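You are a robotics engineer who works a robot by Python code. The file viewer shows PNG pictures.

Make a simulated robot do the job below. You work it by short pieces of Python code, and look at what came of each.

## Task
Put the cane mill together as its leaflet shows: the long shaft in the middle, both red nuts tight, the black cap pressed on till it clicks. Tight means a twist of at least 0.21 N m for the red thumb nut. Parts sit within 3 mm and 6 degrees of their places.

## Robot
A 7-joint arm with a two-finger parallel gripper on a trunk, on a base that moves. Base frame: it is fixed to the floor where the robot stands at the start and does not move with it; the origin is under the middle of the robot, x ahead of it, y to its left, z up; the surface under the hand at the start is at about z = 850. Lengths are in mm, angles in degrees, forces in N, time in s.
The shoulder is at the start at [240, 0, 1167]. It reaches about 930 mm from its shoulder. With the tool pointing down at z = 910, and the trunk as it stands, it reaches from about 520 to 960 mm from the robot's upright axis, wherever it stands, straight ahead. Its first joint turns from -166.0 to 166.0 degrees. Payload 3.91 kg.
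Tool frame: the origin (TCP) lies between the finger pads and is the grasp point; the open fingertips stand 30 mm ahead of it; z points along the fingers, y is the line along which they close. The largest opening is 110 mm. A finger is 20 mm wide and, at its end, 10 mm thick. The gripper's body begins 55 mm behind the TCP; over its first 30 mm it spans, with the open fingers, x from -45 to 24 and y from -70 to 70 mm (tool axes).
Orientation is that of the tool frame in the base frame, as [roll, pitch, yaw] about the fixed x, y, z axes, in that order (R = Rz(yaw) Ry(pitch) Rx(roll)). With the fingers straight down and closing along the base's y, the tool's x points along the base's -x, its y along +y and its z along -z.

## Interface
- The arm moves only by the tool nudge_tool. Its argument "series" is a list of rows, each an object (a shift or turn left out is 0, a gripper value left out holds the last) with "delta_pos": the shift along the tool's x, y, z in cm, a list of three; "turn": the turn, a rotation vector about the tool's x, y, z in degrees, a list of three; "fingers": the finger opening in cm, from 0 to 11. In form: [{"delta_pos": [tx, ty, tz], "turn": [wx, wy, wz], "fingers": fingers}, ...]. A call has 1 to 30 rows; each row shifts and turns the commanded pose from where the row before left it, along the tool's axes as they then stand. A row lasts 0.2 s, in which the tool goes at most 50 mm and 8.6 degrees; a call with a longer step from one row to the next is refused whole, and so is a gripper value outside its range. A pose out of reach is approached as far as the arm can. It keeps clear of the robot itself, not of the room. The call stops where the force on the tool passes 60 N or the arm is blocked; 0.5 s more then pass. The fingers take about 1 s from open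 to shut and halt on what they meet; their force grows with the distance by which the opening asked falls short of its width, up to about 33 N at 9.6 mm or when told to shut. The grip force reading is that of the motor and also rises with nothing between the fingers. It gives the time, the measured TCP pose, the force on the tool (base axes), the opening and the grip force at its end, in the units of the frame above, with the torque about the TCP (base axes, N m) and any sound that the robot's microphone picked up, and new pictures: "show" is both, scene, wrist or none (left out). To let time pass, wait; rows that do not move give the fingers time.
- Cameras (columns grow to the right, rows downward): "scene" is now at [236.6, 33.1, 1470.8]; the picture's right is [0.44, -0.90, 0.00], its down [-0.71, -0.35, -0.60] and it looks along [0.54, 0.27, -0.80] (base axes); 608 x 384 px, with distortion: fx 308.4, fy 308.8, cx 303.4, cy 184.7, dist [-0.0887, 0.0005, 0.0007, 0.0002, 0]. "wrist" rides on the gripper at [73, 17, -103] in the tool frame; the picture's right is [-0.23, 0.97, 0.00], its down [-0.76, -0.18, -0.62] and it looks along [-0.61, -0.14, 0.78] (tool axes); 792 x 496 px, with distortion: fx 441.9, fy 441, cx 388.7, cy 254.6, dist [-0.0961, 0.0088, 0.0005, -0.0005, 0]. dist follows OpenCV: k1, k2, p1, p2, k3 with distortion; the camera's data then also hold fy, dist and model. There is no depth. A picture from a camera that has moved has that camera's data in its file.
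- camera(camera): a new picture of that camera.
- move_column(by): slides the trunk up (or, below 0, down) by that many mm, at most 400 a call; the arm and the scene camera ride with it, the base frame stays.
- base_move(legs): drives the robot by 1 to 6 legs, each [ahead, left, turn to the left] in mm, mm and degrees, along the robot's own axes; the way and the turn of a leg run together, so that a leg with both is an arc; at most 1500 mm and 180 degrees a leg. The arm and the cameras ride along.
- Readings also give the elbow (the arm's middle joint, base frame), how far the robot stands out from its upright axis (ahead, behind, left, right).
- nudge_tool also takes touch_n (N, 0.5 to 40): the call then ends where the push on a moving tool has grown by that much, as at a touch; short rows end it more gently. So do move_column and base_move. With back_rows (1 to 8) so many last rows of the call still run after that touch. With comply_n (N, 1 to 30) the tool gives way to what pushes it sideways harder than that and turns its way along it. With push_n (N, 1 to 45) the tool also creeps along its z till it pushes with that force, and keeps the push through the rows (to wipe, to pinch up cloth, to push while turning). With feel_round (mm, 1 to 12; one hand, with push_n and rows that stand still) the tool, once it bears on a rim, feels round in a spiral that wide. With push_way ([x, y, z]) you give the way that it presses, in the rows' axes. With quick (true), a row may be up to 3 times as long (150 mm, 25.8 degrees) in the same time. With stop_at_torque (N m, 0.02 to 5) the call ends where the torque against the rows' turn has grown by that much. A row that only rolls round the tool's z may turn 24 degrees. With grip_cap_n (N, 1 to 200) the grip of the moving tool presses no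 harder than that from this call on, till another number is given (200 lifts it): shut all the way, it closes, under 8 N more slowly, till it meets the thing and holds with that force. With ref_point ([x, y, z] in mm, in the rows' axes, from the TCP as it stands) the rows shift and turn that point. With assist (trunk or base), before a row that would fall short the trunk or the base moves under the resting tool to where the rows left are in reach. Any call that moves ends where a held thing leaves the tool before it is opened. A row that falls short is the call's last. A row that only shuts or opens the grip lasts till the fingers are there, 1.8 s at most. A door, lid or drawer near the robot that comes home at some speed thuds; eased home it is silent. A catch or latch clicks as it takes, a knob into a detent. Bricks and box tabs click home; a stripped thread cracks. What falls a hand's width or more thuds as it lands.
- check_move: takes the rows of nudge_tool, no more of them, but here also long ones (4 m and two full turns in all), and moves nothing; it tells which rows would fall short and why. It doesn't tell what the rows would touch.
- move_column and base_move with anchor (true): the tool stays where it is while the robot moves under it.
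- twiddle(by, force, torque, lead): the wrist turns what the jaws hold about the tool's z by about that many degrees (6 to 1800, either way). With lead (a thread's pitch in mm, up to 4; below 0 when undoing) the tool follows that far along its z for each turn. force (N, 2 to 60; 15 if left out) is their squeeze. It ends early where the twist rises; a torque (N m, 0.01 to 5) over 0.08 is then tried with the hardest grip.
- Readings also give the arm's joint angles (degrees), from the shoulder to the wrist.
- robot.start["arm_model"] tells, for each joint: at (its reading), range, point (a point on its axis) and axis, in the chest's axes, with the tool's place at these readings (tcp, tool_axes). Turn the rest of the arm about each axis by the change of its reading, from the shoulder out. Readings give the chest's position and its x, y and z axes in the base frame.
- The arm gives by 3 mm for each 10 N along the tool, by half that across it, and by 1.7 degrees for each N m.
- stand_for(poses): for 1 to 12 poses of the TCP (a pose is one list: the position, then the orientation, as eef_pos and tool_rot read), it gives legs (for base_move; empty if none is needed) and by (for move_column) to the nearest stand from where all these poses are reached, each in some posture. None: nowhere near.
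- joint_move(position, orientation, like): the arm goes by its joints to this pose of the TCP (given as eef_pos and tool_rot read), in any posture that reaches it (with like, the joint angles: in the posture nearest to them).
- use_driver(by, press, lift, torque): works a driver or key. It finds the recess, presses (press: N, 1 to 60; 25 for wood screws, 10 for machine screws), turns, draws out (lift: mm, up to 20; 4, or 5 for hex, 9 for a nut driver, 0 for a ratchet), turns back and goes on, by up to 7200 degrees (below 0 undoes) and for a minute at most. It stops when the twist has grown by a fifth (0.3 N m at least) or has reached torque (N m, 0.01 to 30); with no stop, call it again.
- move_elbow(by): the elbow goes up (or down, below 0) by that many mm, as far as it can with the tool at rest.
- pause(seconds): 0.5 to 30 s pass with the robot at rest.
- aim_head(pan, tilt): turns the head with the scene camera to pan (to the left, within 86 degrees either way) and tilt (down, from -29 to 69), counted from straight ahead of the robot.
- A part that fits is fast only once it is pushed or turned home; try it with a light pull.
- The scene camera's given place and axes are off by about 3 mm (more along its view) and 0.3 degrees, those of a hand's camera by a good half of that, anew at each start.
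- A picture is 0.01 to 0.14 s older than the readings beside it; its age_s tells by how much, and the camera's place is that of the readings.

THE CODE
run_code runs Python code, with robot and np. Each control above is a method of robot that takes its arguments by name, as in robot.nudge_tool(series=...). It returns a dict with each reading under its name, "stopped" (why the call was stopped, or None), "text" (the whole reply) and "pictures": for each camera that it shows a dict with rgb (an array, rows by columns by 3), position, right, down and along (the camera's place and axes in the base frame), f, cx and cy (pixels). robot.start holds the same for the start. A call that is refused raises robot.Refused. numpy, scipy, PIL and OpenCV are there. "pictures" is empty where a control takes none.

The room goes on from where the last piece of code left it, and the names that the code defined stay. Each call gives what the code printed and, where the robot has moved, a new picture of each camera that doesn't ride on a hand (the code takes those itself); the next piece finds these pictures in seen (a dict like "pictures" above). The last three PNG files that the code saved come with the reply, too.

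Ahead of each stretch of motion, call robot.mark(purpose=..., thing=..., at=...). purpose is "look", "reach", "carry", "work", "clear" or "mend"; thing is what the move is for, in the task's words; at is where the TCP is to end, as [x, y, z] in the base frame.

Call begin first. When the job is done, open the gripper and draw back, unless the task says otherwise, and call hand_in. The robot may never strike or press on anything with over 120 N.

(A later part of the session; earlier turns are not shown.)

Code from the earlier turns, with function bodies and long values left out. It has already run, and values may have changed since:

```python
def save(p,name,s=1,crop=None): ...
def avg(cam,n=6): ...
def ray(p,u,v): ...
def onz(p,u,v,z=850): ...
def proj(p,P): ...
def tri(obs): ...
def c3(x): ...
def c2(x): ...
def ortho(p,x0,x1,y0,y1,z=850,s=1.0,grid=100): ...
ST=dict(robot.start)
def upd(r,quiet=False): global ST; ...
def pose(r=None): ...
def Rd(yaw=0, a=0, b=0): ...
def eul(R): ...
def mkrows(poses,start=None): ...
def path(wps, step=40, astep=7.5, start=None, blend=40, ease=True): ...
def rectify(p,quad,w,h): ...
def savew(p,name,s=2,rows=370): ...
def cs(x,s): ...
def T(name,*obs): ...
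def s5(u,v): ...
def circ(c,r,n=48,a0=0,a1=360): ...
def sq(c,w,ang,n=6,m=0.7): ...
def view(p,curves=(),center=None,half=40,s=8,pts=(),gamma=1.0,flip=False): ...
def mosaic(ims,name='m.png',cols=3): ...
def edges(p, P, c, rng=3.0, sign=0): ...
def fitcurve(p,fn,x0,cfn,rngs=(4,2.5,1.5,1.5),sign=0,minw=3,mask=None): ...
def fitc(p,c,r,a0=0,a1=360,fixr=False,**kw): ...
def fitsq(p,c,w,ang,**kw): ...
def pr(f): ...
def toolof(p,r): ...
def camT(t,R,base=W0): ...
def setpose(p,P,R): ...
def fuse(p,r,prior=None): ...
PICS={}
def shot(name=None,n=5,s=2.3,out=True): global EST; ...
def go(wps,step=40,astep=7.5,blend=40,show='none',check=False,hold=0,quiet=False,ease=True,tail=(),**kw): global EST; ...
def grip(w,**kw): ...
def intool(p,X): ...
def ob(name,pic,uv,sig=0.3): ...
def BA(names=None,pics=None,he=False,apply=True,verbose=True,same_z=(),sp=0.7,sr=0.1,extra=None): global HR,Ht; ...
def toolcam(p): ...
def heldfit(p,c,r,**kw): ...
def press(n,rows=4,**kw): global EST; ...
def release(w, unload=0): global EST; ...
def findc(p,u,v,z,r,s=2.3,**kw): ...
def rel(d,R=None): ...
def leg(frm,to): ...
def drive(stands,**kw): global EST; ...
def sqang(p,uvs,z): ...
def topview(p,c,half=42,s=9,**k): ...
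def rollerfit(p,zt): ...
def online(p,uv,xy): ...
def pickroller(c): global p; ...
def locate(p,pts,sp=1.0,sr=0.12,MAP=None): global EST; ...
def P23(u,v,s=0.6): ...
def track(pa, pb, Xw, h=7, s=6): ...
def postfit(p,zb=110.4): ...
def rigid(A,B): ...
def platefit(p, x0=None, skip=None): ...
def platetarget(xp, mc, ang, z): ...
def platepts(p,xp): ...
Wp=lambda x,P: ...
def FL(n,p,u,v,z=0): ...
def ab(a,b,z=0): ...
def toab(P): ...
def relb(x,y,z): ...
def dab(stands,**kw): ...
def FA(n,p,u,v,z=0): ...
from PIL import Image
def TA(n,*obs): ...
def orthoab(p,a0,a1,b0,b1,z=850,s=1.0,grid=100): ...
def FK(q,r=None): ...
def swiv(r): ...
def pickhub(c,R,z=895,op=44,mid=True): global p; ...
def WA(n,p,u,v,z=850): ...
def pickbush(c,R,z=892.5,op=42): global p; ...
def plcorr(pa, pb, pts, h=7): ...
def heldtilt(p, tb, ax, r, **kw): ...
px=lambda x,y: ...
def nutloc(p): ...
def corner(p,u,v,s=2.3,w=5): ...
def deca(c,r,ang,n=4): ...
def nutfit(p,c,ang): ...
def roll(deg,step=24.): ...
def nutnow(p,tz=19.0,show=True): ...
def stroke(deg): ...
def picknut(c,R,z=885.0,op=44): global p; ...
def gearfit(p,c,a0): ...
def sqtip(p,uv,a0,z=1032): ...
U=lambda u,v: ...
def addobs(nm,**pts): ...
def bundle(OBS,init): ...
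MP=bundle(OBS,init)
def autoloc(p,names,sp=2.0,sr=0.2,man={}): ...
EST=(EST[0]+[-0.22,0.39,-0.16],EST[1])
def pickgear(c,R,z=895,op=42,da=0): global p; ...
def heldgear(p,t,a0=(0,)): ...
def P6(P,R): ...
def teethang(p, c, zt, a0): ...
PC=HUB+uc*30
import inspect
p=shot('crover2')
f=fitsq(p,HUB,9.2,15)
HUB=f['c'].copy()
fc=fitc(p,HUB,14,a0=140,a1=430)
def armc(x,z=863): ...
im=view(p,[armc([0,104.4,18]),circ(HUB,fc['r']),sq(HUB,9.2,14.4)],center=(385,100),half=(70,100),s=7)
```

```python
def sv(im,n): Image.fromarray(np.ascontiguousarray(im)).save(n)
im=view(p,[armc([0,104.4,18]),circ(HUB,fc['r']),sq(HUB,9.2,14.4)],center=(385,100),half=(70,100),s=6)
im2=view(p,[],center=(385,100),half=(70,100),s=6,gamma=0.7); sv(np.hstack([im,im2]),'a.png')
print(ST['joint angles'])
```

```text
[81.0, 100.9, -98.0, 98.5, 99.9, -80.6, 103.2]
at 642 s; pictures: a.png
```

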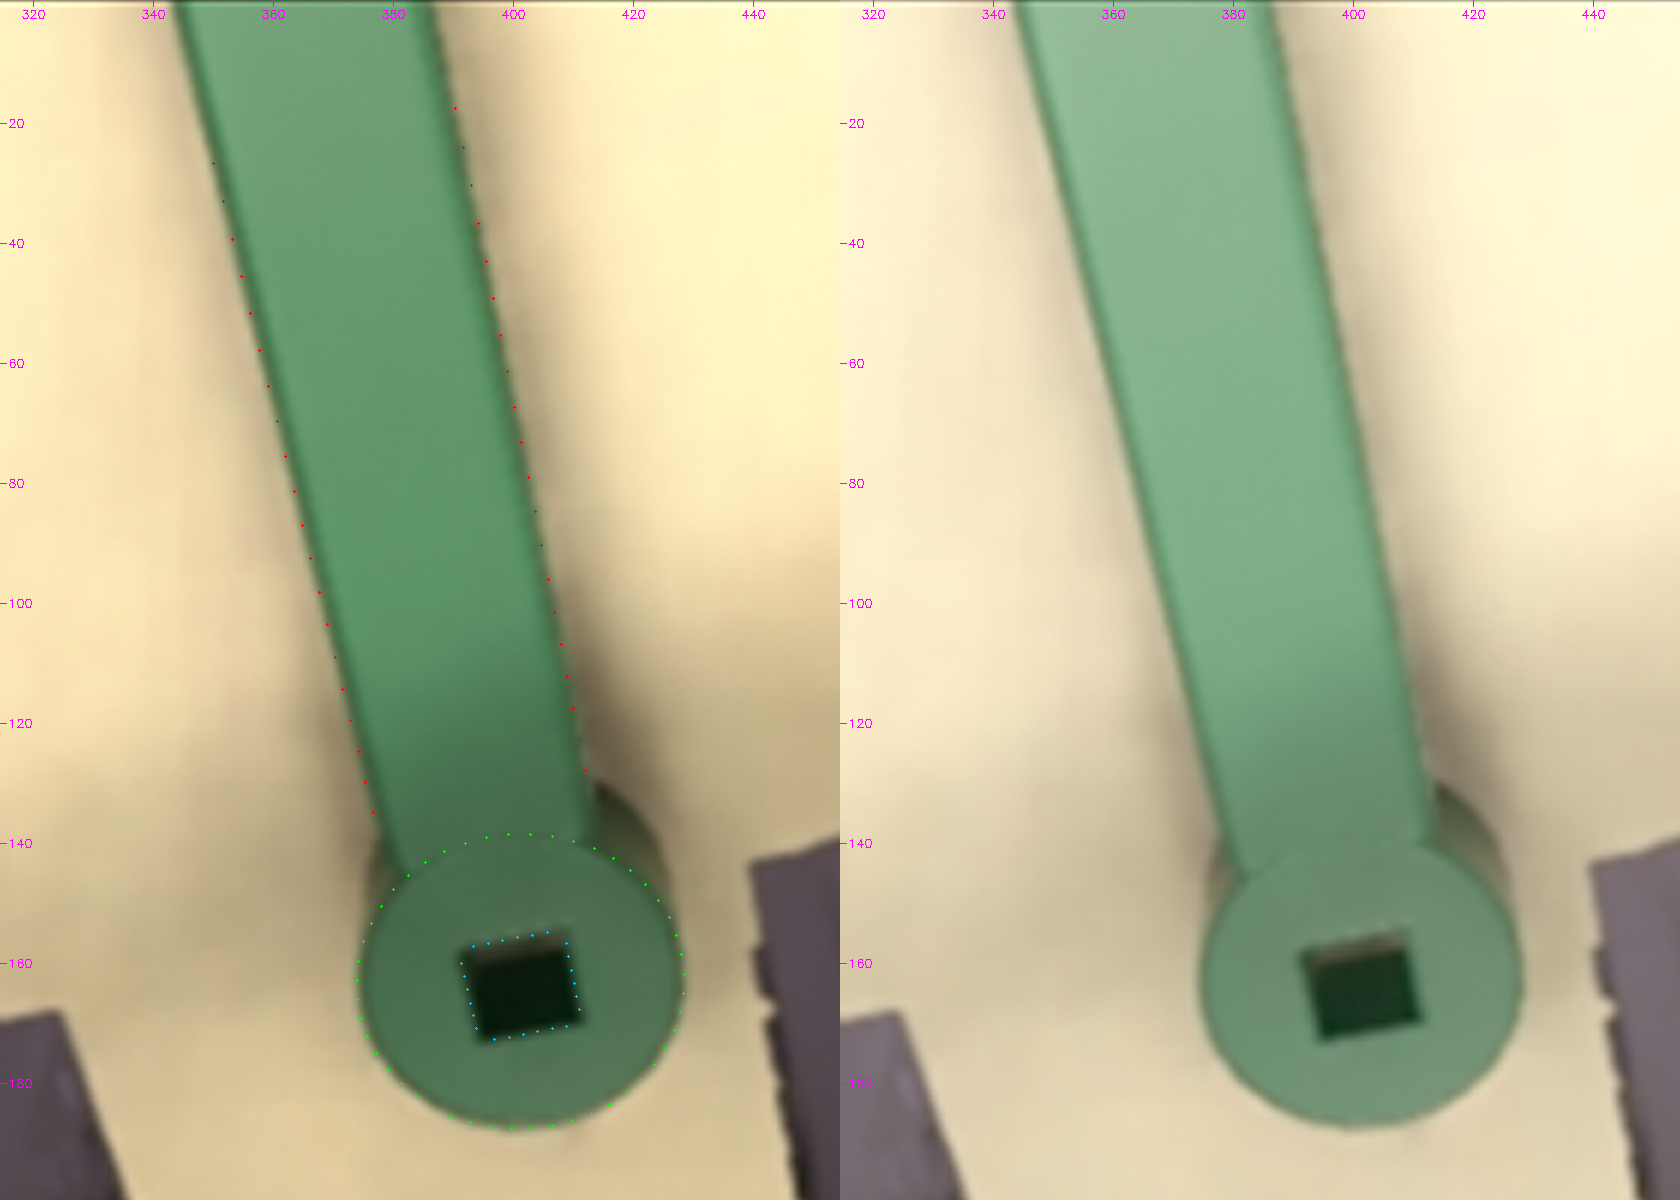

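```python
g=p['rgb'].astype(float)
m=g[...,1]-g[...,0]
for v in (2,20,40,60,80,100,120):
    row=g[v,:,0]; 
    seg=np.arange(335,425); d=np.gradient(row)[seg]
    i=np.argmin(d); j=np.argmax(d)
    def sub(k):
        w=np.abs(d[k-2:k+3]); return (seg[k-2:k+3]*w).sum()/w.sum()
    A=onz(p,sub(i),v,862); B=onz(p,sub(j),v,862)
    a=np.radians(104.4); u=np.array([np.cos(a),np.sin(a),0]); vv=np.array([-u[1],u[0],0])
    print(v,round(sub(i),1),round(sub(j),1),'s',((A-HUB)@u).round(1),((B-HUB)@u).round(1),'lat',((A-HUB)@vv).round(2),((B-HUB)@vv).round(2),'w',((A-B)@vv).round(2))
print(list(PICS.keys()))
out=[]
for k,q in PICS.items():
    try:
        c=(HUB+[-16,60,0]); uv=proj(q,c); d=(c-np.array(q['position']))@np.array(q['along'])
        if d>0 and 20<uv[0]<q['rgb'].shape[1]-20 and 10<uv[1]<q['rgb'].shape[0]-10: print(k,uv.round(0),round(d),np.round(q['position']))
    except Exception as e: pass
```

```text
2 343.3 387.4 s 80.2 76.2 lat 9.43 -8.99 w 18.42
20 347.9 391.2 s 72.8 68.8 lat 9.38 -9.06 w 18.44
40 352.8 395.2 s 64.1 60.2 lat 9.36 -9.07 w 18.43
60 357.9 399.1 s 55.2 51.2 lat 9.3 -9.08 w 18.38
80 363.0 403.3 s 45.8 41.8 lat 9.23 -9.21 w 18.44
100 367.8 407.4 s 36.0 32.0 lat 9.26 -9.3 w 18.55
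120 372.7 410.3 s 25.7 21.9 lat 9.25 -8.83 w 18.08
['b1pre', 'b1over', 'W0', 'W3', 'W4', 'b1in', 'b2over', 'b2pre', 'b2over2', 'b2sock', 'b2low', 'b2in', 'b3over', 'pre', 'b3pre', 'b3sock', 'b3low', 'b3in', 'stover', 'stpre', 'stsock', 'stlow', 'stin', 'r1over', 'r1pre', 'r1up', 'r1sock', 'r1low', 'r1in', 'r2over', 'rpre', 'r2sock', 'r2low', 'r2in', 'r3over', 'r3sock', 'r3low', 'r3in', 'left1', 'p1over', 'p1pre', 'p1rod', 'p1low', 'p1low2', 'p1in', 'p2over', 'p2pre', 'p2rod', 'p2low', 'p2in', 'plover', 'plmid', 'plpre', 'plup', 'plmill', 'pl1', 'pl2', 'pl3', 'pl4', 'pl5', 'pl6', 'pldone', 'travel', 'far0', 'g3over', 'g3pre', 'g3held', 'g3patch', 'g3down', 'f3over', 'f3patch', 'f2over', 'f2patch', 'f2down', 'f1over', 'f1held', 't1over', 't1low', 't1in', 't1press', 't1rel', 't2pick', 't2over', 't2low', 't2in', 't2rel', 't3pick', 't3over', 't3low', 't3in', 't3rel', 'n2over', 'n2rod', 'n2low', 'n2on', 'n2t1', 'n2t2', 'n2t3', 'n2t5', 'n2t6', 'back', 'n1over', 'n1rod', 'n1low', 'n1on', 'n1t1', 'n1s0', 'n1s1', 'n1s2', 'n1s3', 'n1s4', 'n1tight', 'n1tight2', 'n1tight3', 'n1tight4', 'gLover', 'gLmill', 'gLlow', 'gLin', 'gLrel', 'gRover', 'gRheld', 'gRlow', 'gRin', 'gRrel', 'gMover', 'gMlow', 'gMin', 'gMrel', 'crover', 'crover2']
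b1over [501. 269.] 262 [ 663.  139. 1064.]
W0 [318. 358.] 608 [ 386.  373. 1249.]
W3 [480. 244.] 376 [ 619.   81. 1164.]
b1in [515. 338.] 240 [ 646.  138. 1022.]
b2over2 [284. 485.] 386 [ 612.  509. 1036.]
b2sock [571. 279.] 274 [ 630.  207. 1068.]
b2low [583. 329.] 259 [ 620.  215. 1038.]
b2in [593. 349.] 246 [ 620.  214. 1022.]
b3sock [271. 318.] 289 [ 673.   16. 1064.]
b3low [272. 363.] 275 [6.730e+02 1.000e+00 1.037e+03]
b3in [268. 377.] 267 [ 671.    2. 1024.]
stsock [464. 366.] 325 [ 578.   98. 1066.]
stlow [476. 412.] 310 [ 563.   96. 1037.]
stin [477. 430.] 298 [ 564.   96. 1021.]
r1sock [419. 148.] 346 [ 693.  135. 1187.]
r1low [429. 209.] 364 [ 647.  122. 1172.]
r1in [433. 230.] 343 [ 646.  118. 1143.]
r2sock [422. 251.] 397 [ 597.  186. 1176.]
r2low [431. 246.] 384 [ 606.  179. 1168.]
r2in [430. 265.] 364 [ 606.  179. 1143.]
r3sock [452. 250.] 396 [ 629.   36. 1176.]
r3low [449. 247.] 385 [ 638.   41. 1170.]
r3in [452. 267.] 365 [ 636.   41. 1142.]
p1rod [181.  99.] 369 [ 627.  197. 1236.]
p1low [190. 122.] 375 [ 618.  178. 1230.]
p1low2 [193. 127.] 376 [ 615.  177. 1227.]
p1in [109. 214.] 264 [ 617.  178. 1086.]
p2in [766.  62.] 204 [ 678.   53. 1085.]
travel [523. 285.] 621 [ 572.  540. 1322.]
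f3patch [683. 397.] 347 [1141.  424. 1060.]
f2over [465. 423.] 586 [1433.  306. 1060.]
f2patch [724. 300.] 337 [1113.  459. 1038.]
f2down [762. 369.] 299 [1113.  459.  977.]
f1held [474. 476.] 923 [1716. -243. 1291.]
t1over [384. 226.] 425 [ 598.  159. 1213.]
t1low [380. 248.] 397 [ 599.  159. 1177.]
t1in [380. 281.] 363 [ 599.  159. 1134.]
t1press [380. 280.] 363 [ 600.  159. 1134.]
t1rel [379. 281.] 363 [ 599.  159. 1133.]
t2over [428. 172.] 417 [ 647.  116. 1238.]
t2low [429. 193.] 390 [ 644.  118. 1203.]
t2in [435. 236.] 336 [ 646.  119. 1135.]
t2rel [435. 237.] 336 [ 645.  119. 1134.]
t3over [485. 162.] 400 [ 617.   56. 1199.]
t3low [491. 183.] 382 [ 615.   55. 1170.]
t3in [500. 215.] 352 [ 614.   56. 1126.]
t3rel [499. 217.] 351 [ 614.   54. 1124.]
n2rod [571. 193.] 369 [6.590e+02 1.000e+00 1.184e+03]
n2low [585. 220.] 341 [6.600e+02 1.000e+00 1.148e+03]
n2on [587. 221.] 340 [6.610e+02 1.000e+00 1.147e+03]
n2t3 [ 97. 101.] 273 [ 792.  -43. 1138.]
back [527. 252.] 462 [ 562.    8. 1226.]
n1over [186. 422.] 376 [ 484.  326. 1065.]
n1t1 [648. 144.] 295 [ 672.  302. 1142.]
n1s0 [651. 145.] 292 [ 673.  303. 1140.]
n1s1 [652. 146.] 292 [ 672.  304. 1139.]
n1s2 [653. 145.] 290 [ 673.  302. 1138.]
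n1s3 [651. 145.] 291 [ 672.  302. 1137.]
n1tight [77. 22.] 240 [ 653.  158. 1137.]
n1tight2 [79. 29.] 243 [ 652.  157. 1138.]
n1tight3 [79. 39.] 246 [ 650.  158. 1138.]
n1tight4 [85. 59.] 254 [ 646.  159. 1138.]
gLover [140. 359.] 335 [ 568.  358. 1076.]
gLmill [364. 234.] 427 [ 598.  234. 1208.]
gLlow [422. 242.] 399 [ 602.  178. 1183.]
gLin [425. 261.] 377 [ 602.  177. 1155.]
gLrel [425. 261.] 377 [ 601.  178. 1155.]
gRlow [535. 195.] 369 [ 633.   79. 1184.]
gRin [546. 215.] 348 [ 631.   76. 1155.]
gRrel [548. 214.] 347 [ 631.   77. 1154.]
gMlow [427. 184.] 398 [ 646.  119. 1215.]
gMin [433. 221.] 353 [ 645.  119. 1156.]
gMrel [433. 221.] 352 [ 645.  119. 1155.]
crover [373.  40.] 190 [ 848.  210. 1072.]
crover2 [373.  41.] 191 [ 848.  211. 1072.]
at 642 s; pictures: none, as the robot has not moved
```

```python
ims=[]
for k in ('b1over','r1sock','b3sock'):
    q=PICS[k]; ims.append(view(q,[],center=HUB+[-14,55,10],half=(150,62),s=5,gamma=0.8))
sv(np.vstack(ims),'a.png')
```

```text
at 642 s; pictures: a.png
```

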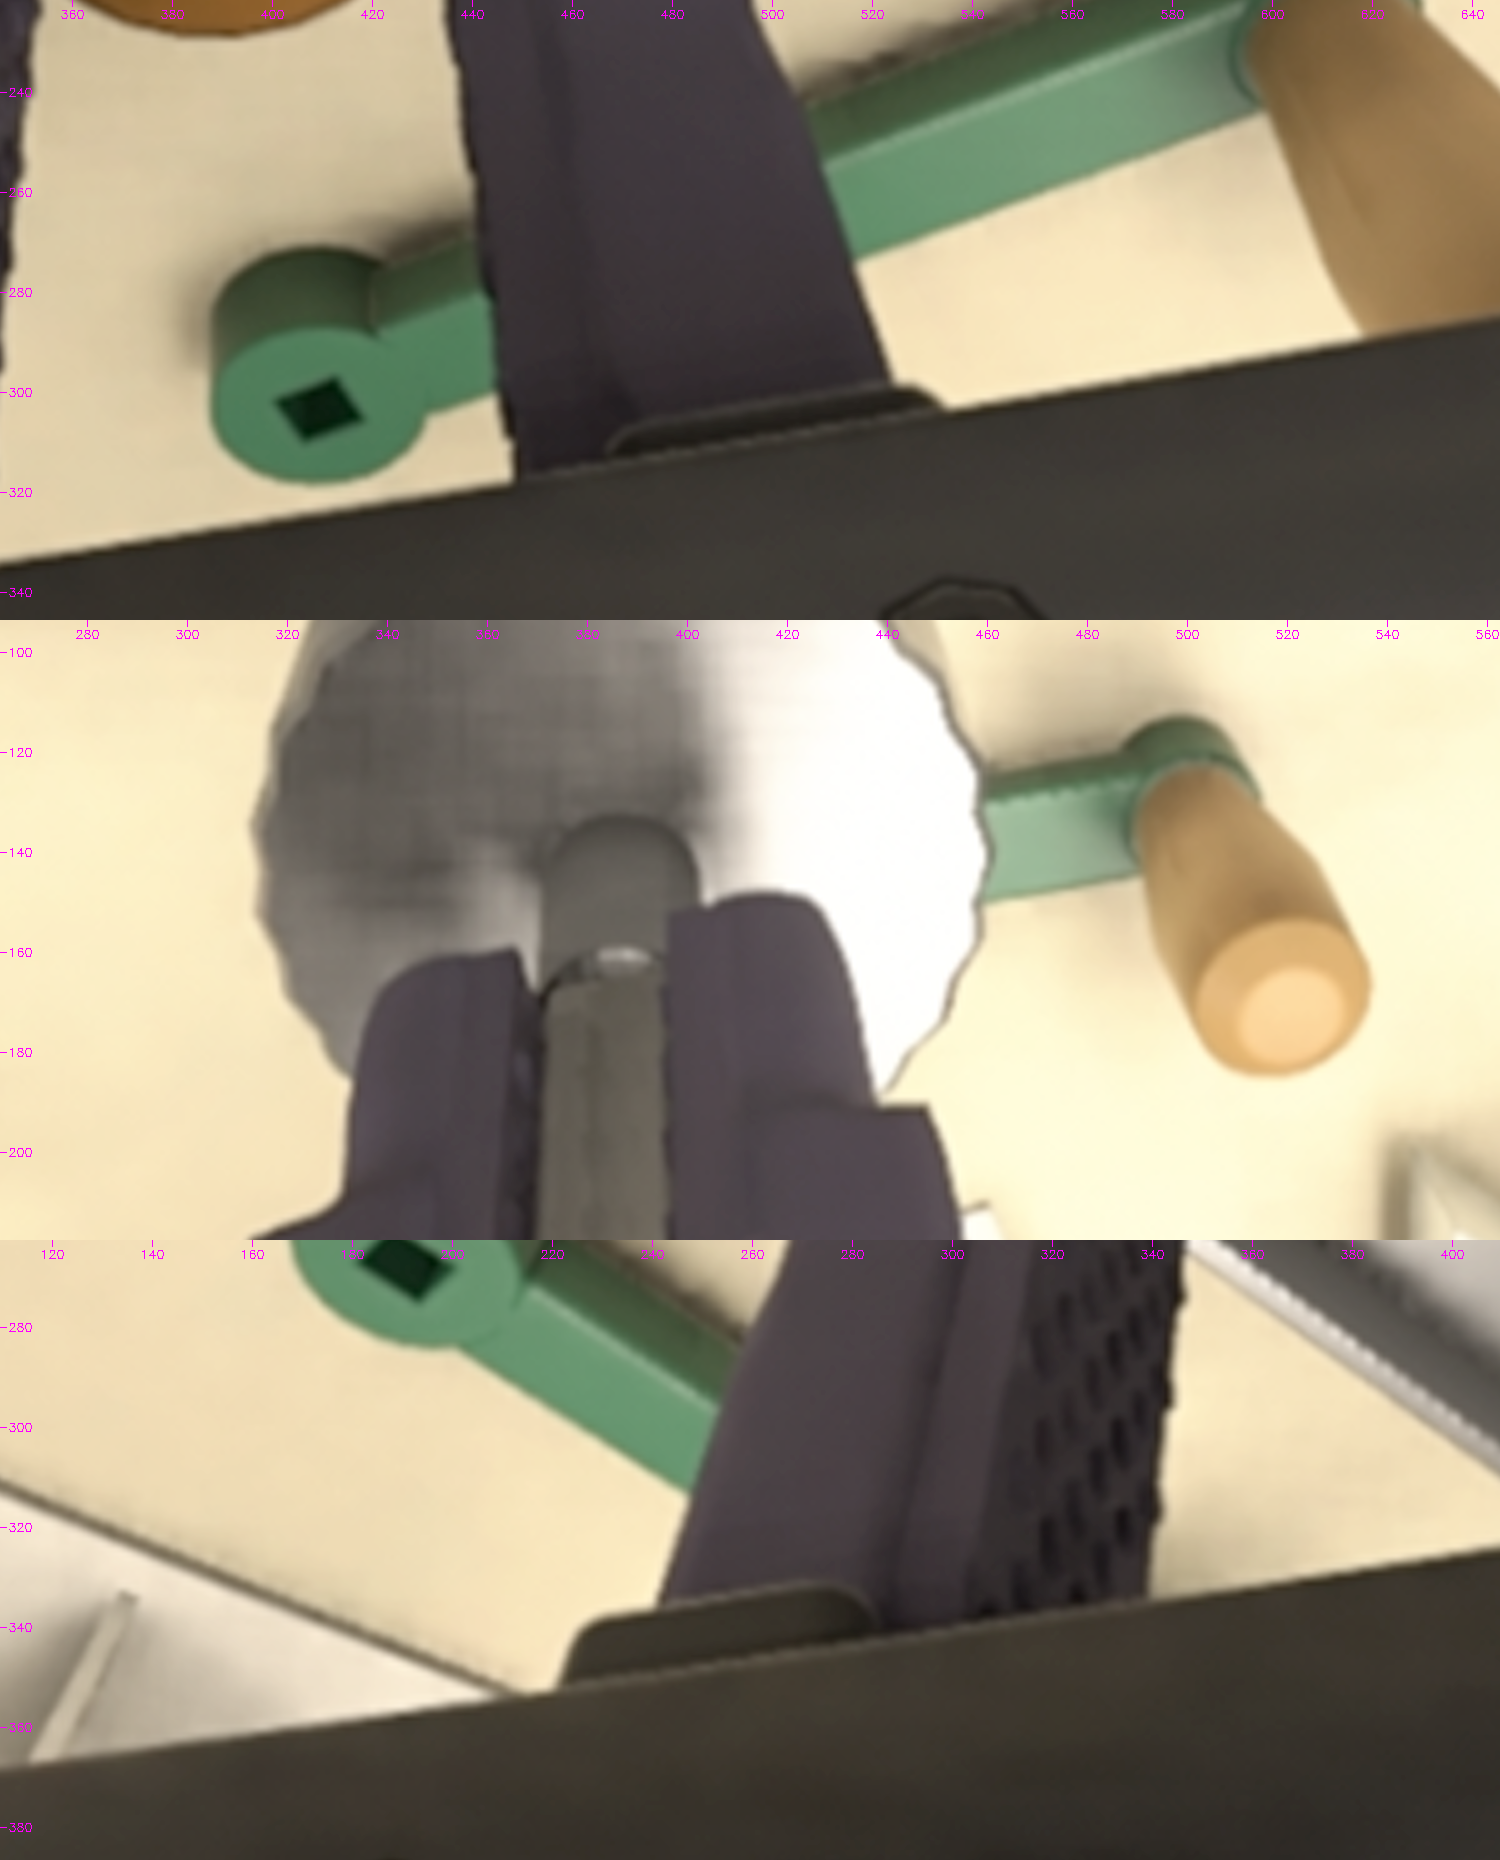

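```python
a=np.radians(104.45); uC=np.array([np.cos(a),np.sin(a),0])
RC=Rd(-75.55); PC=HUB+29*uC; PC[2]=882.6
robot.mark(purpose='reach',thing='crank',at=[float(x) for x in PC])
r=go([(PC+[0,0,25],RC,36),(PC,RC,36)],step=22,blend=15,touch_n=15)
p=shot('crpre')
c=onz(p,*proj(p,HUB),863.7)
f=fitsq(p,HUB,9.2,14.4,rngs=(8,4,2,1.5)); print({k:f[k] for k in ('c','w','ang','res','n','uv')}, intool(p,f['c']))
```

```text
t 645.7 pos [850.6, 131.2, 883.0] rot [-179.9, -0.2, 104.4] F [-0.1, 0.1, -0.1] T [0.0, 0.0, -0.02] op 35.9 gf 0.1 
   J [79.7, 93.6, -104.8, 96.4, 92.2, -75.0, 104.1] elb [530.0, -5.0, 1180.1] base [120.8, 262.4, 12.9] chestz 1165.3 | stopped: None | joints allow a turn about the tool's z of: [70.0, -270.0]
shot crpre tool [850.94 132.29 882.83] [-179.89, -0.17, 104.44]
{'c': array([857.33995146, 105.81386627, 863.7       ]), 'w': np.float64(9.410180700057293), 'ang': np.float64(14.586271477690689), 'res': 0.13316404217076896, 'n': 21, 'uv': array([404.56251152, 262.80289099])} [-27.29468601  -0.3685313   19.0481183 ]
at 646 s; pictures: scene, w.png
```

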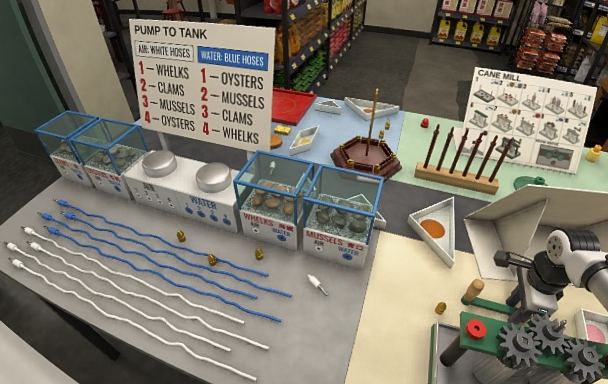

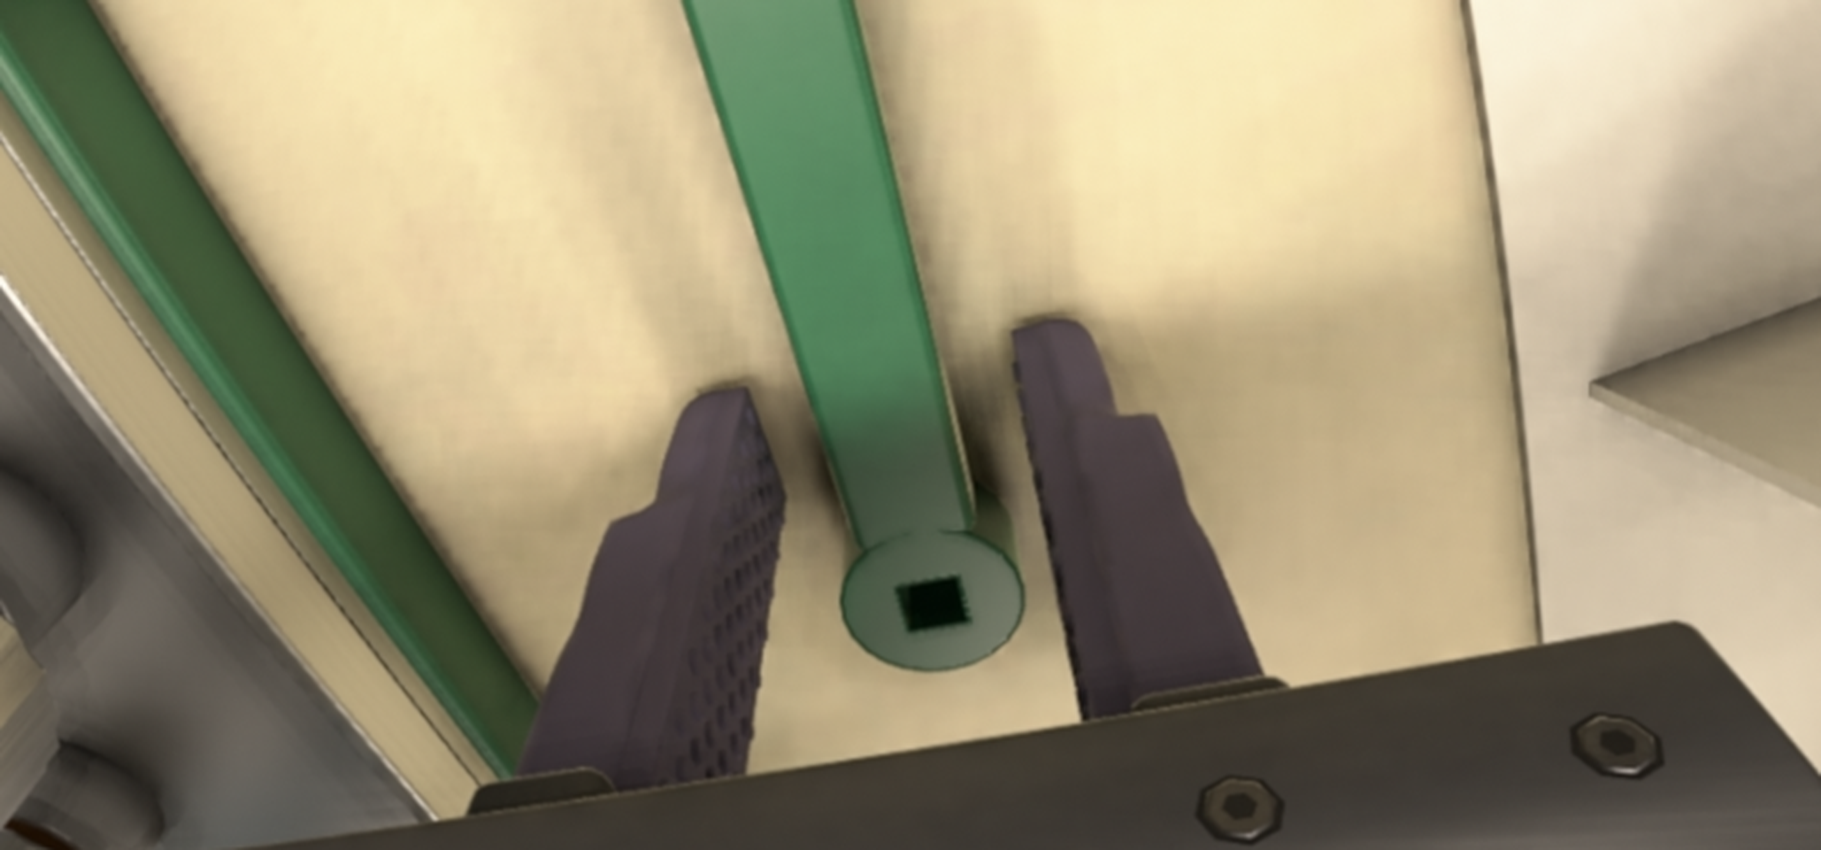

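```python
fc=fitc(p,f['c'],14.1); print(fc['c'],fc['r'],fc['n'],fc['res'],intool(p,fc['c']))
r=grip(0)
p=shot('crgrip')
q=toolcam(p)
fh=fitsq(q,np.array([27.3,-0.3,-19.05]),9.3,0,rngs=(3,2,1.5)); print({k:fh[k] for k in ('c','w','ang','res','n','uv')})
sv(view(q,[sq(fh['c'],fh['w'],fh['ang']),circ(fh['c'],14.2)],center=fh['c'],half=(60,50),s=9),'a.png')
```

```text
[857.54492352 105.95139497 863.7       ] 14.26056885537218 38 0.14504126323608701 [-27.21263072  -0.13573401  19.04791152]
t 646.5 pos [850.6, 131.2, 883.1] rot [-179.9, 0.0, 104.0] F [-0.7, 0.5, -0.6] T [0.03, 0.0, 0.0] op 17.4 gf 33.2 
   J [79.7, 93.6, -104.8, 96.4, 92.2, -75.0, 104.6] elb [529.2, -6.4, 1180.7] base [120.8, 262.4, 12.9] chestz 1165.3 | stopped: None | mean force: [-0.24, 0.03, 0.12] joints allow a turn about the tool's z of: [70.0, -270.0]
shot crgrip tool [851.11 132.   883.42] [-179.93, -0.1, 103.97]
{'c': array([ 27.58457656,  -0.40471502, -19.05      ]), 'w': np.float64(9.41713969392667), 'ang': np.float64(1.4410885063608896), 'res': 0.20703709318043134, 'n': 24, 'uv': array([404.63024206, 263.43216342])}
at 647 s; pictures: scene, w.png, a.png
```

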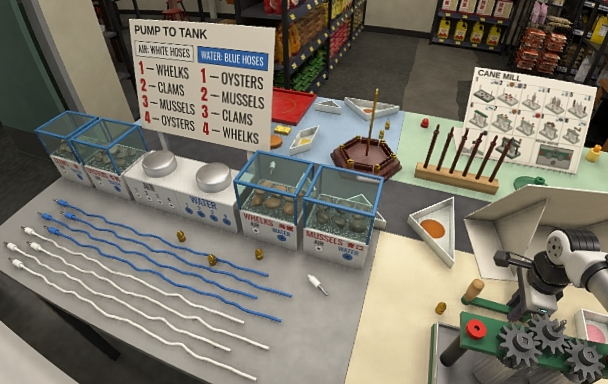

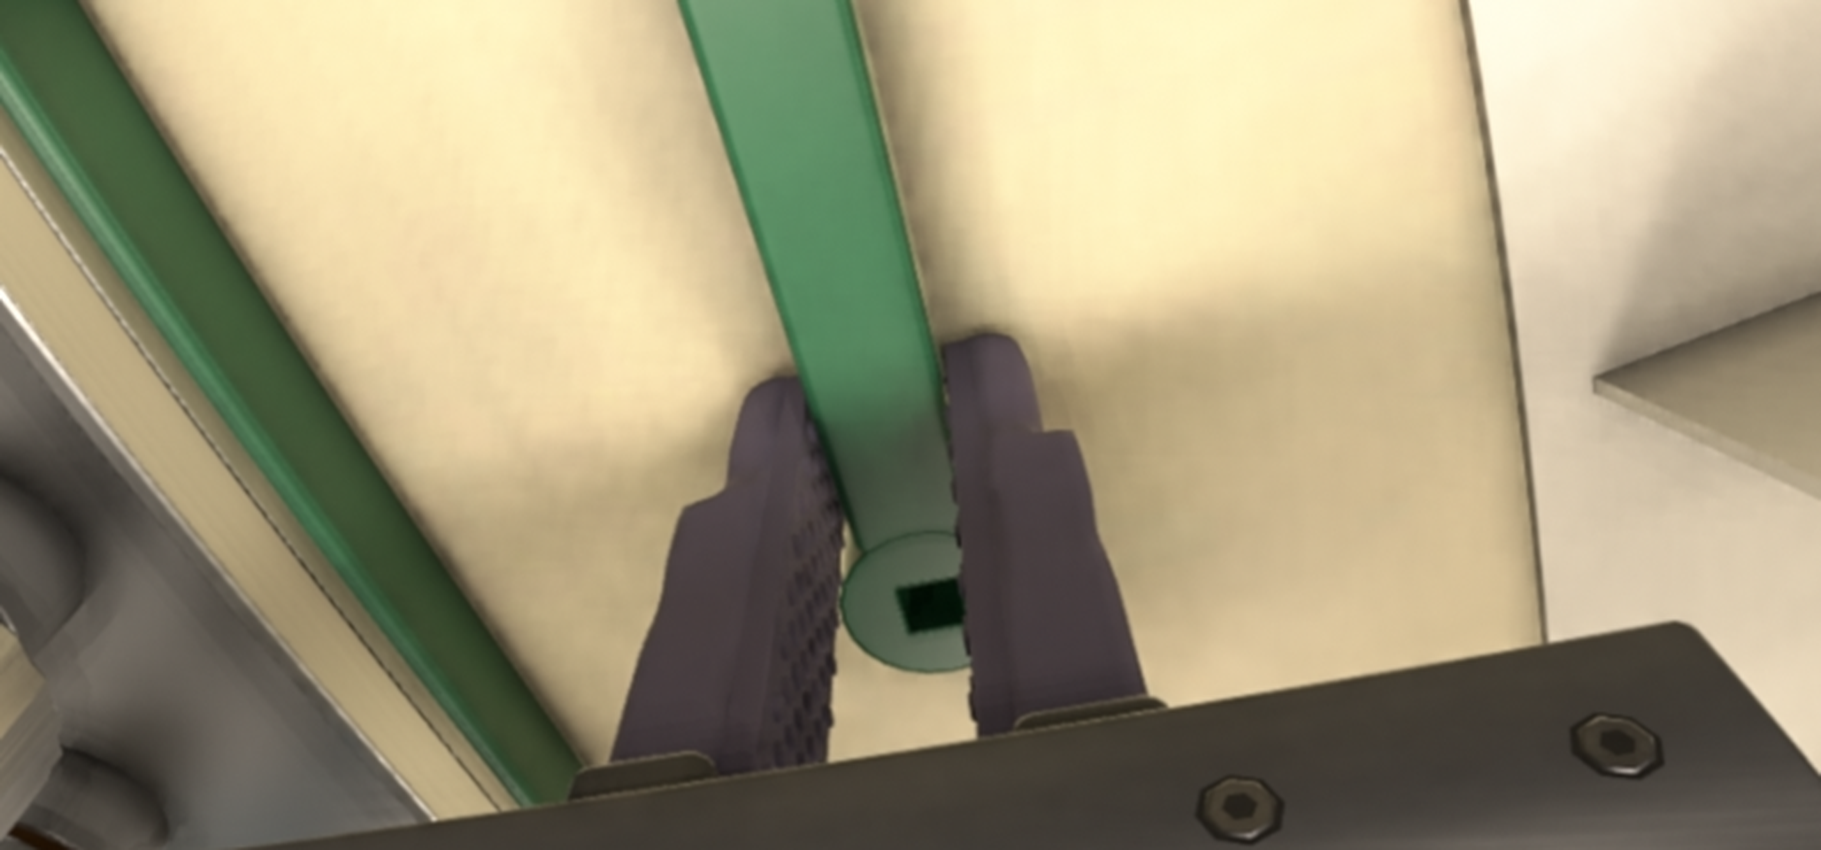

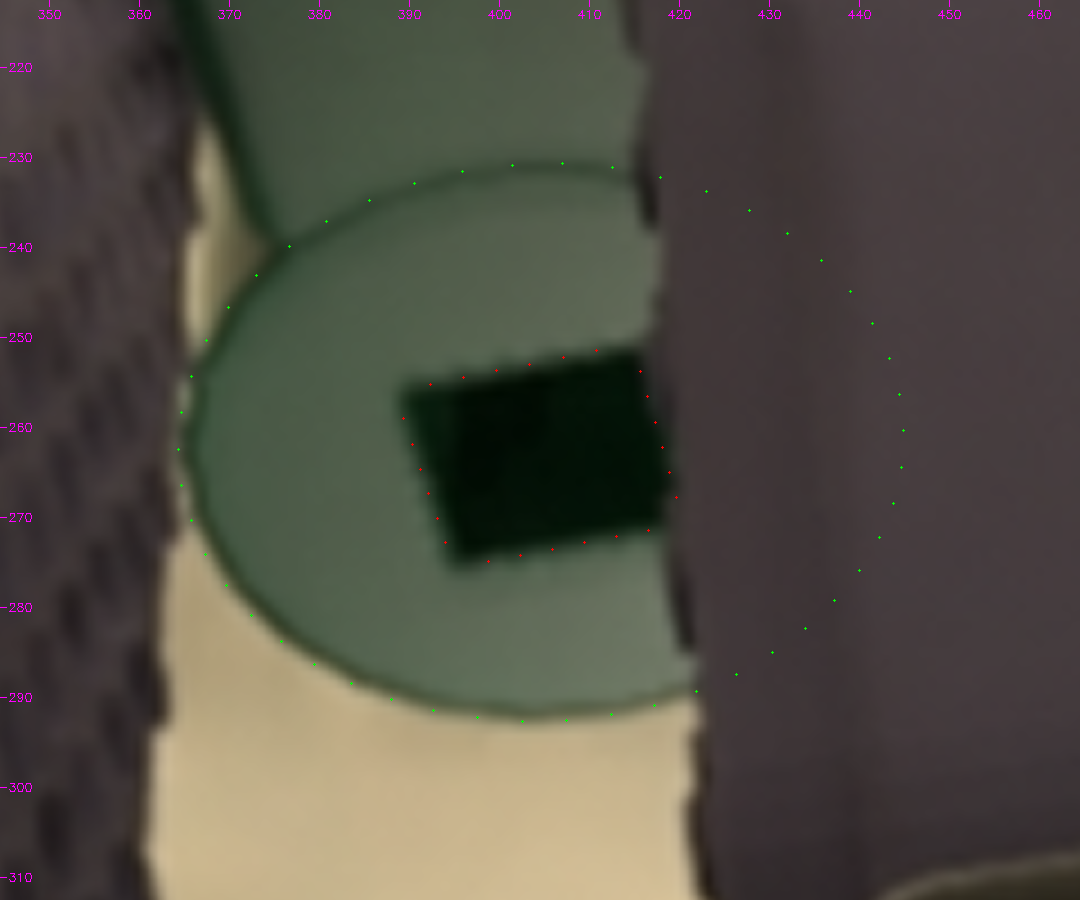

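```python
ims=[]
for k,ctr in (('b1over',(409,303)),('b3sock',(192,264)),('b1in',None),('b2sock',None),('b3low',None),('b3in',None),('W3',None),('stsock',None)):
    q=PICS[k]
    if ctr is None: ctr=proj(q,HUB)
    ims.append(view(q,[circ(HUB,14),circ([HUB[0],HUB[1],850],14)],center=ctr,half=(36,36),s=6,gamma=0.8))
sv(np.vstack([np.hstack(ims[:4]),np.hstack(ims[4:])]),'a.png')
```

```text
at 647 s; pictures: a.png
```

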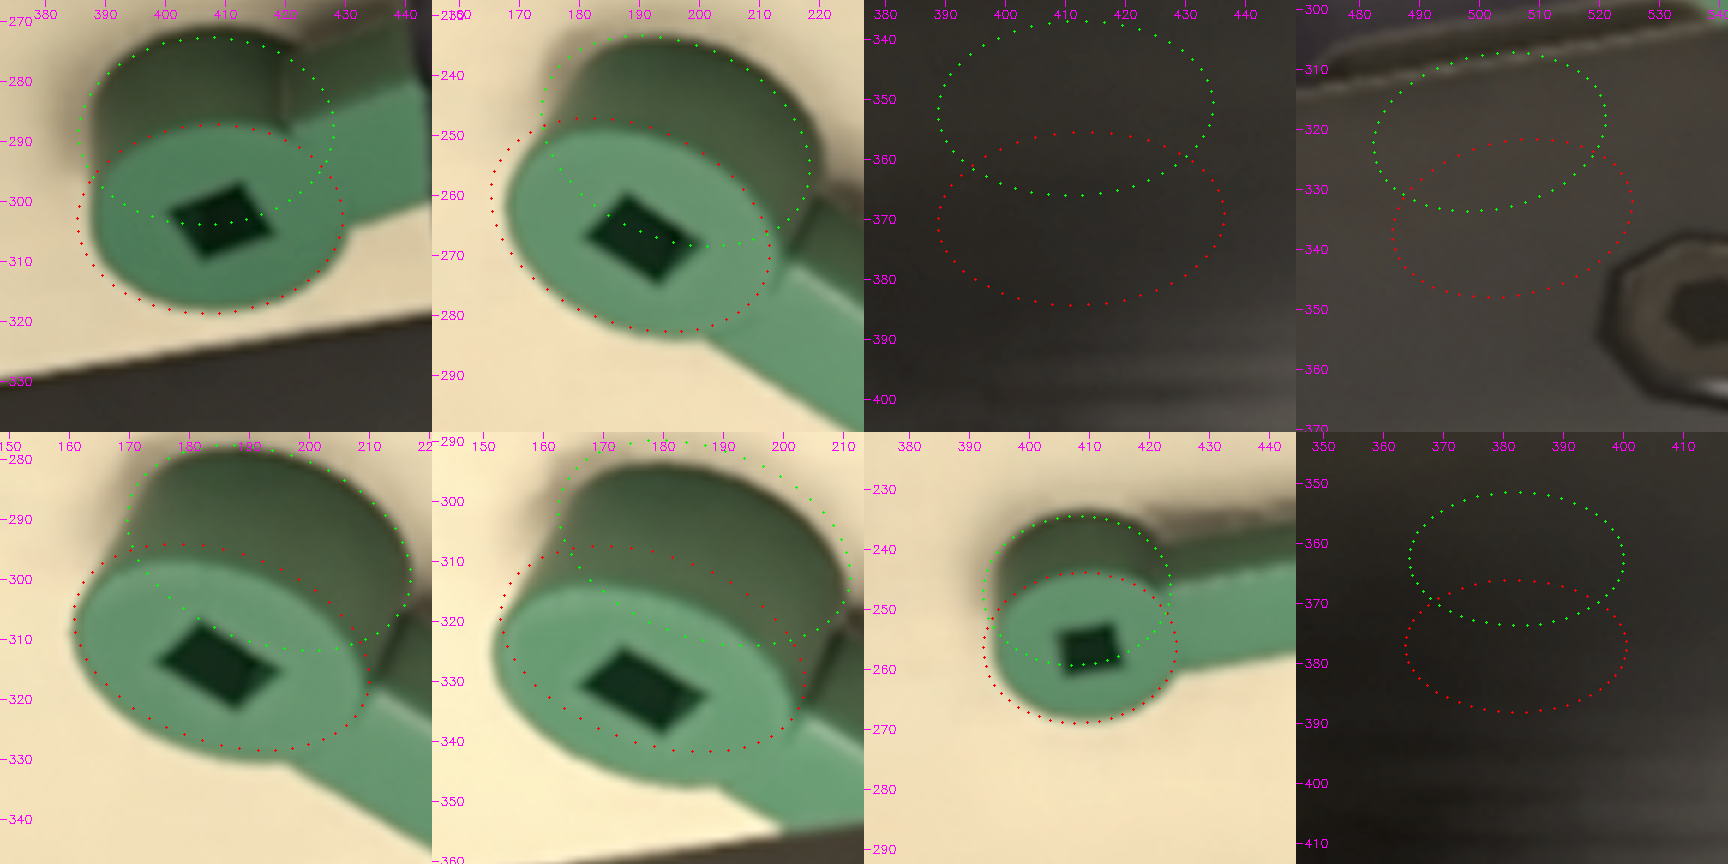

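```python
for k,ctr in (('b1over',(409,303)),('b3sock',(190.5,267)),('b3low',(184.8,314.6)),('b3in',(176.4,331.5)),('W3',(409,256.6))):
    q=PICS[k]; c0=onz(q,*ctr,864.5)
    fs=fitsq(q,c0,9.2,14.4,rngs=(2,1.5,1.5))
    ft=fitc(q,fs['c'],14,a0=150,a1=420,rngs=(2,1.5,1.5))
    d=np.array(q['position'])-ft['c']; az=np.degrees(np.arctan2(d[1],d[0]))
    fn=lambda x:circ([ft['c'][0],ft['c'][1],x[0]],ft['r'],24,az-40,az+50)
    x,res,n,e=fitcurve(q,fn,[850.],lambda x:[ft['c'][0],ft['c'][1],x[0]],rngs=(3,2,1.5))
    print(k,fs['c'].round(2),round(fs['w'],2),round(fs['ang'],1),'r',round(ft['r'],2),ft['c'].round(2),'h',(864.5-x[0]).round(2),n,round(res,2))
for k in ('crover2','crpre'):
    q=PICS[k]
    for z in (863.7,865,866):
        c0=onz(q,*( (401.27,163.94) if k=='crover2' else (404.56,262.8)),z)
        ft=fitc(q,c0,14,a0=160,a1=410,rngs=(2,1.5,1.5)); print(k,z,ft['c'].round(2),round(ft['r'],2),ft['n'],round(ft['res'],2),intool(q,ft['c']).round(2))
```

```text
b1over [858.06 106.74 864.5 ] 8.53 15.1 r 13.92 [857.93 106.77 864.5 ] h 15.77 24 0.0
b3sock [857.84 106.88 864.5 ] 8.71 12.7 r 13.84 [857.78 106.81 864.5 ] h 15.87 24 0.0
b3low [859.57 106.49 864.5 ] 8.77 13.1 r 13.89 [859.58 106.42 864.5 ] h 16.01 24 0.01
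b3in [862.51 108.47 864.5 ] 8.91 12.7 r 14.1 [862.47 108.45 864.5 ] h 16.24 24 0.01
W3 [857.92 106.82 864.5 ] 8.35 12.5 r 13.93 [857.77 106.73 864.5 ] h 15.4 24 0.03
crover2 863.7 [858.62 105.57 863.7 ] 14.25 47 0.12 [-33.64  -0.78 107.29]
crover2 865 [858.55 106.22 865.  ] 14.16 47 0.13 [-32.99  -0.68 105.99]
crover2 866 [858.5  106.73 866.  ] 14.09 47 0.13 [-32.49  -0.59 104.99]
crpre 863.7 [857.56 105.91 863.7 ] 14.24 46 0.13 [-27.26  -0.13  19.05]
crpre 865 [857.48 106.98 865.  ] 14.08 46 0.13 [-26.19   0.05  17.75]
crpre 866 [857.41 107.81 866.  ] 13.97 46 0.12 [-25.38   0.19  16.75]
at 647 s; pictures: none, as the robot has not moved
```

```python
HT=np.array([-25.8,-0.05,16.9])
RK=Rd(106.6)
PK=MP['tM']-RK.apply(HT); PK[2]=1104
P=EST[0].copy()
wps=[(P+[0,0,150],Rd(-72)),([P[0]-6,P[1],1114],Rd(-35)),(PK+[8,0,10],Rd(98)),(PK,RK)]
print(PK)
r=go(wps,step=42,astep=8,blend=45,check=True)
```

```text
[ 725.49358237   98.7726121  1104.        ]
every row is in reach
at 647 s; pictures: scene
```

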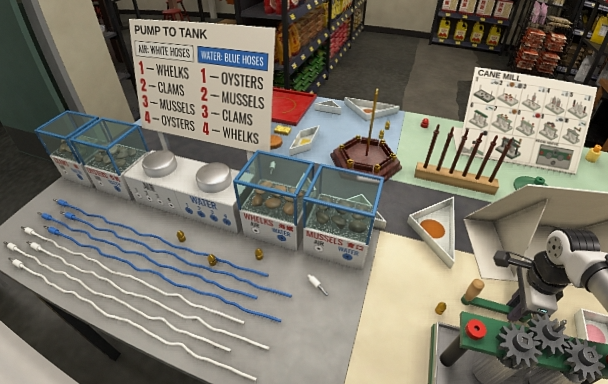

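```python
robot.mark(purpose='carry',thing='crank',at=[float(PK[0]),float(PK[1]),1069.])
r=go(wps,step=42,astep=8.2,blend=45)
p=shot('crmill')
q=toolcam(p)
fh2=fitsq(q,fh['c'],9.4,1.4,rngs=(3,2,1.5)); print({k:fh2[k] for k in ('c','w','ang','res','n','uv')})
print({n:(proj(p,MP[n])*2.3).round(0).tolist() for n in MP})
```

```text
t 652.4 pos [723.4, 97.6, 1101.9] rot [-180.0, -0.1, -73.2] F [-0.5, -0.8, -0.8] T [0.07, 0.01, 0.0] op 17.3 gf 32.7 
   J [101.8, 99.5, -74.0, 114.6, 105.4, -100.2, -78.6] elb [398.2, -41.2, 1235.9] base [120.8, 262.4, 12.9] chestz 1163.5 | stopped: None | joints allow a turn about the tool's z of: [110.0, -90.0]
shot crmill tool [ 724.2    97.   1102.09] [-179.97, -0.14, -73.19]
{'c': array([ 27.66812078,  -0.3118718 , -19.05      ]), 'w': np.float64(8.992974609991261), 'ang': np.float64(-0.19580395397679112), 'res': 0.09781468388996425, 'n': 24, 'uv': array([404.93621571, 263.56323735])}
{'bL': [1083.0, 554.0], 'bM': [912.0, 385.0], 'bR': [1015.0, 94.0], 'cBL': [966.0, 779.0], 'cBR': [637.0, -385.0], 'cFL': [1158.0, 749.0], 'cFR': [1006.0, -489.0], 'nL': [1078.0, 764.0], 'nR': [869.0, -337.0], 'tL': [1099.0, 618.0], 'tM': [918.0, 536.0], 'tR': [1029.0, 127.0]}
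at 652 s; pictures: scene, w.png
```

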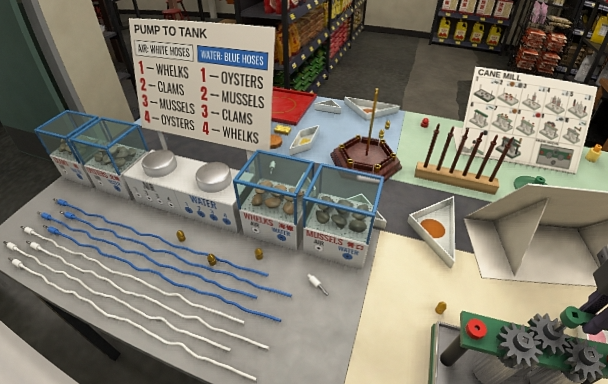

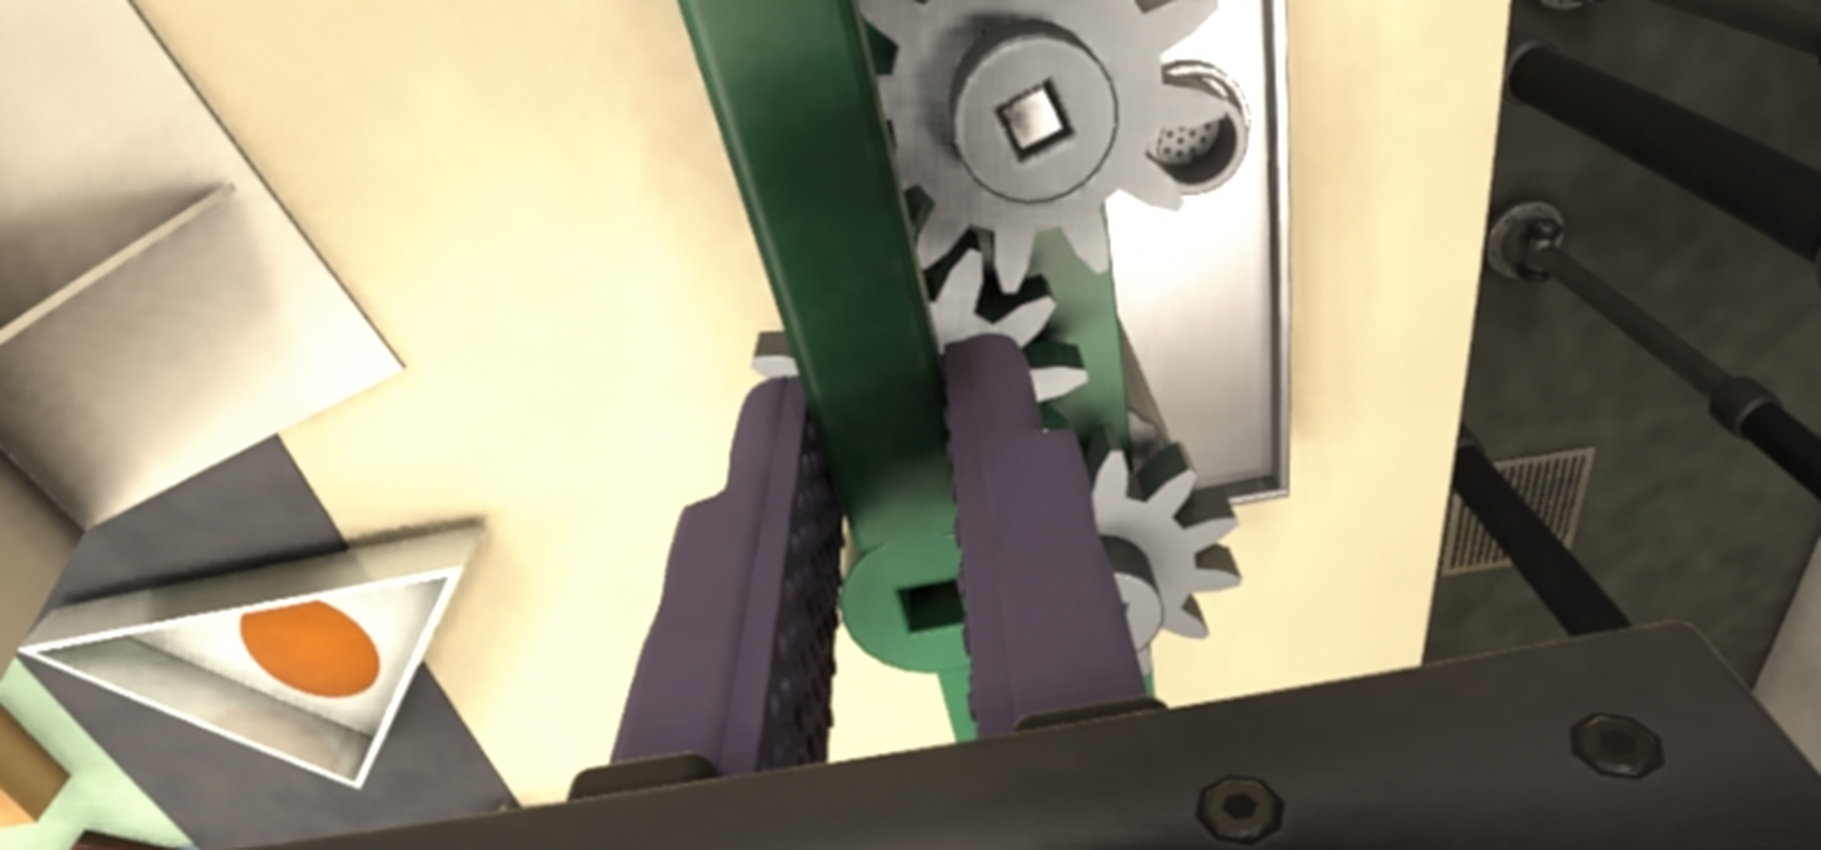

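```python
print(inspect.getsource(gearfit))
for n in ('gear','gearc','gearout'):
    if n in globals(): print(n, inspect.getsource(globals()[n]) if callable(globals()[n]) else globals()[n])
s=avg('scene',6); 
hubw=p['tp']+p['tR'].apply(HT)
sv(view(s,[circ(hubw,14),circ(hubw-[0,0,16],14),circ(MP['tM'],3,12),circ(MP['tL'],3,12),circ(MP['nL'],4,12)],center=(560,330),half=(48,48),s=10,gamma=0.7),'a.png')
```

```text
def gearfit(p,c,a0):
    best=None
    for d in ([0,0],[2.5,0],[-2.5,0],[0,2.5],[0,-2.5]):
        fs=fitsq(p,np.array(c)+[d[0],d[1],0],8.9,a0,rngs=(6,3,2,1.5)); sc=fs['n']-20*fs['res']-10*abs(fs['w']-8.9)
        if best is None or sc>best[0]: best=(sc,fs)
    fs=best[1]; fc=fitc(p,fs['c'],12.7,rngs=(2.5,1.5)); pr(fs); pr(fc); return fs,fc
at 652 s; pictures: a.png
```

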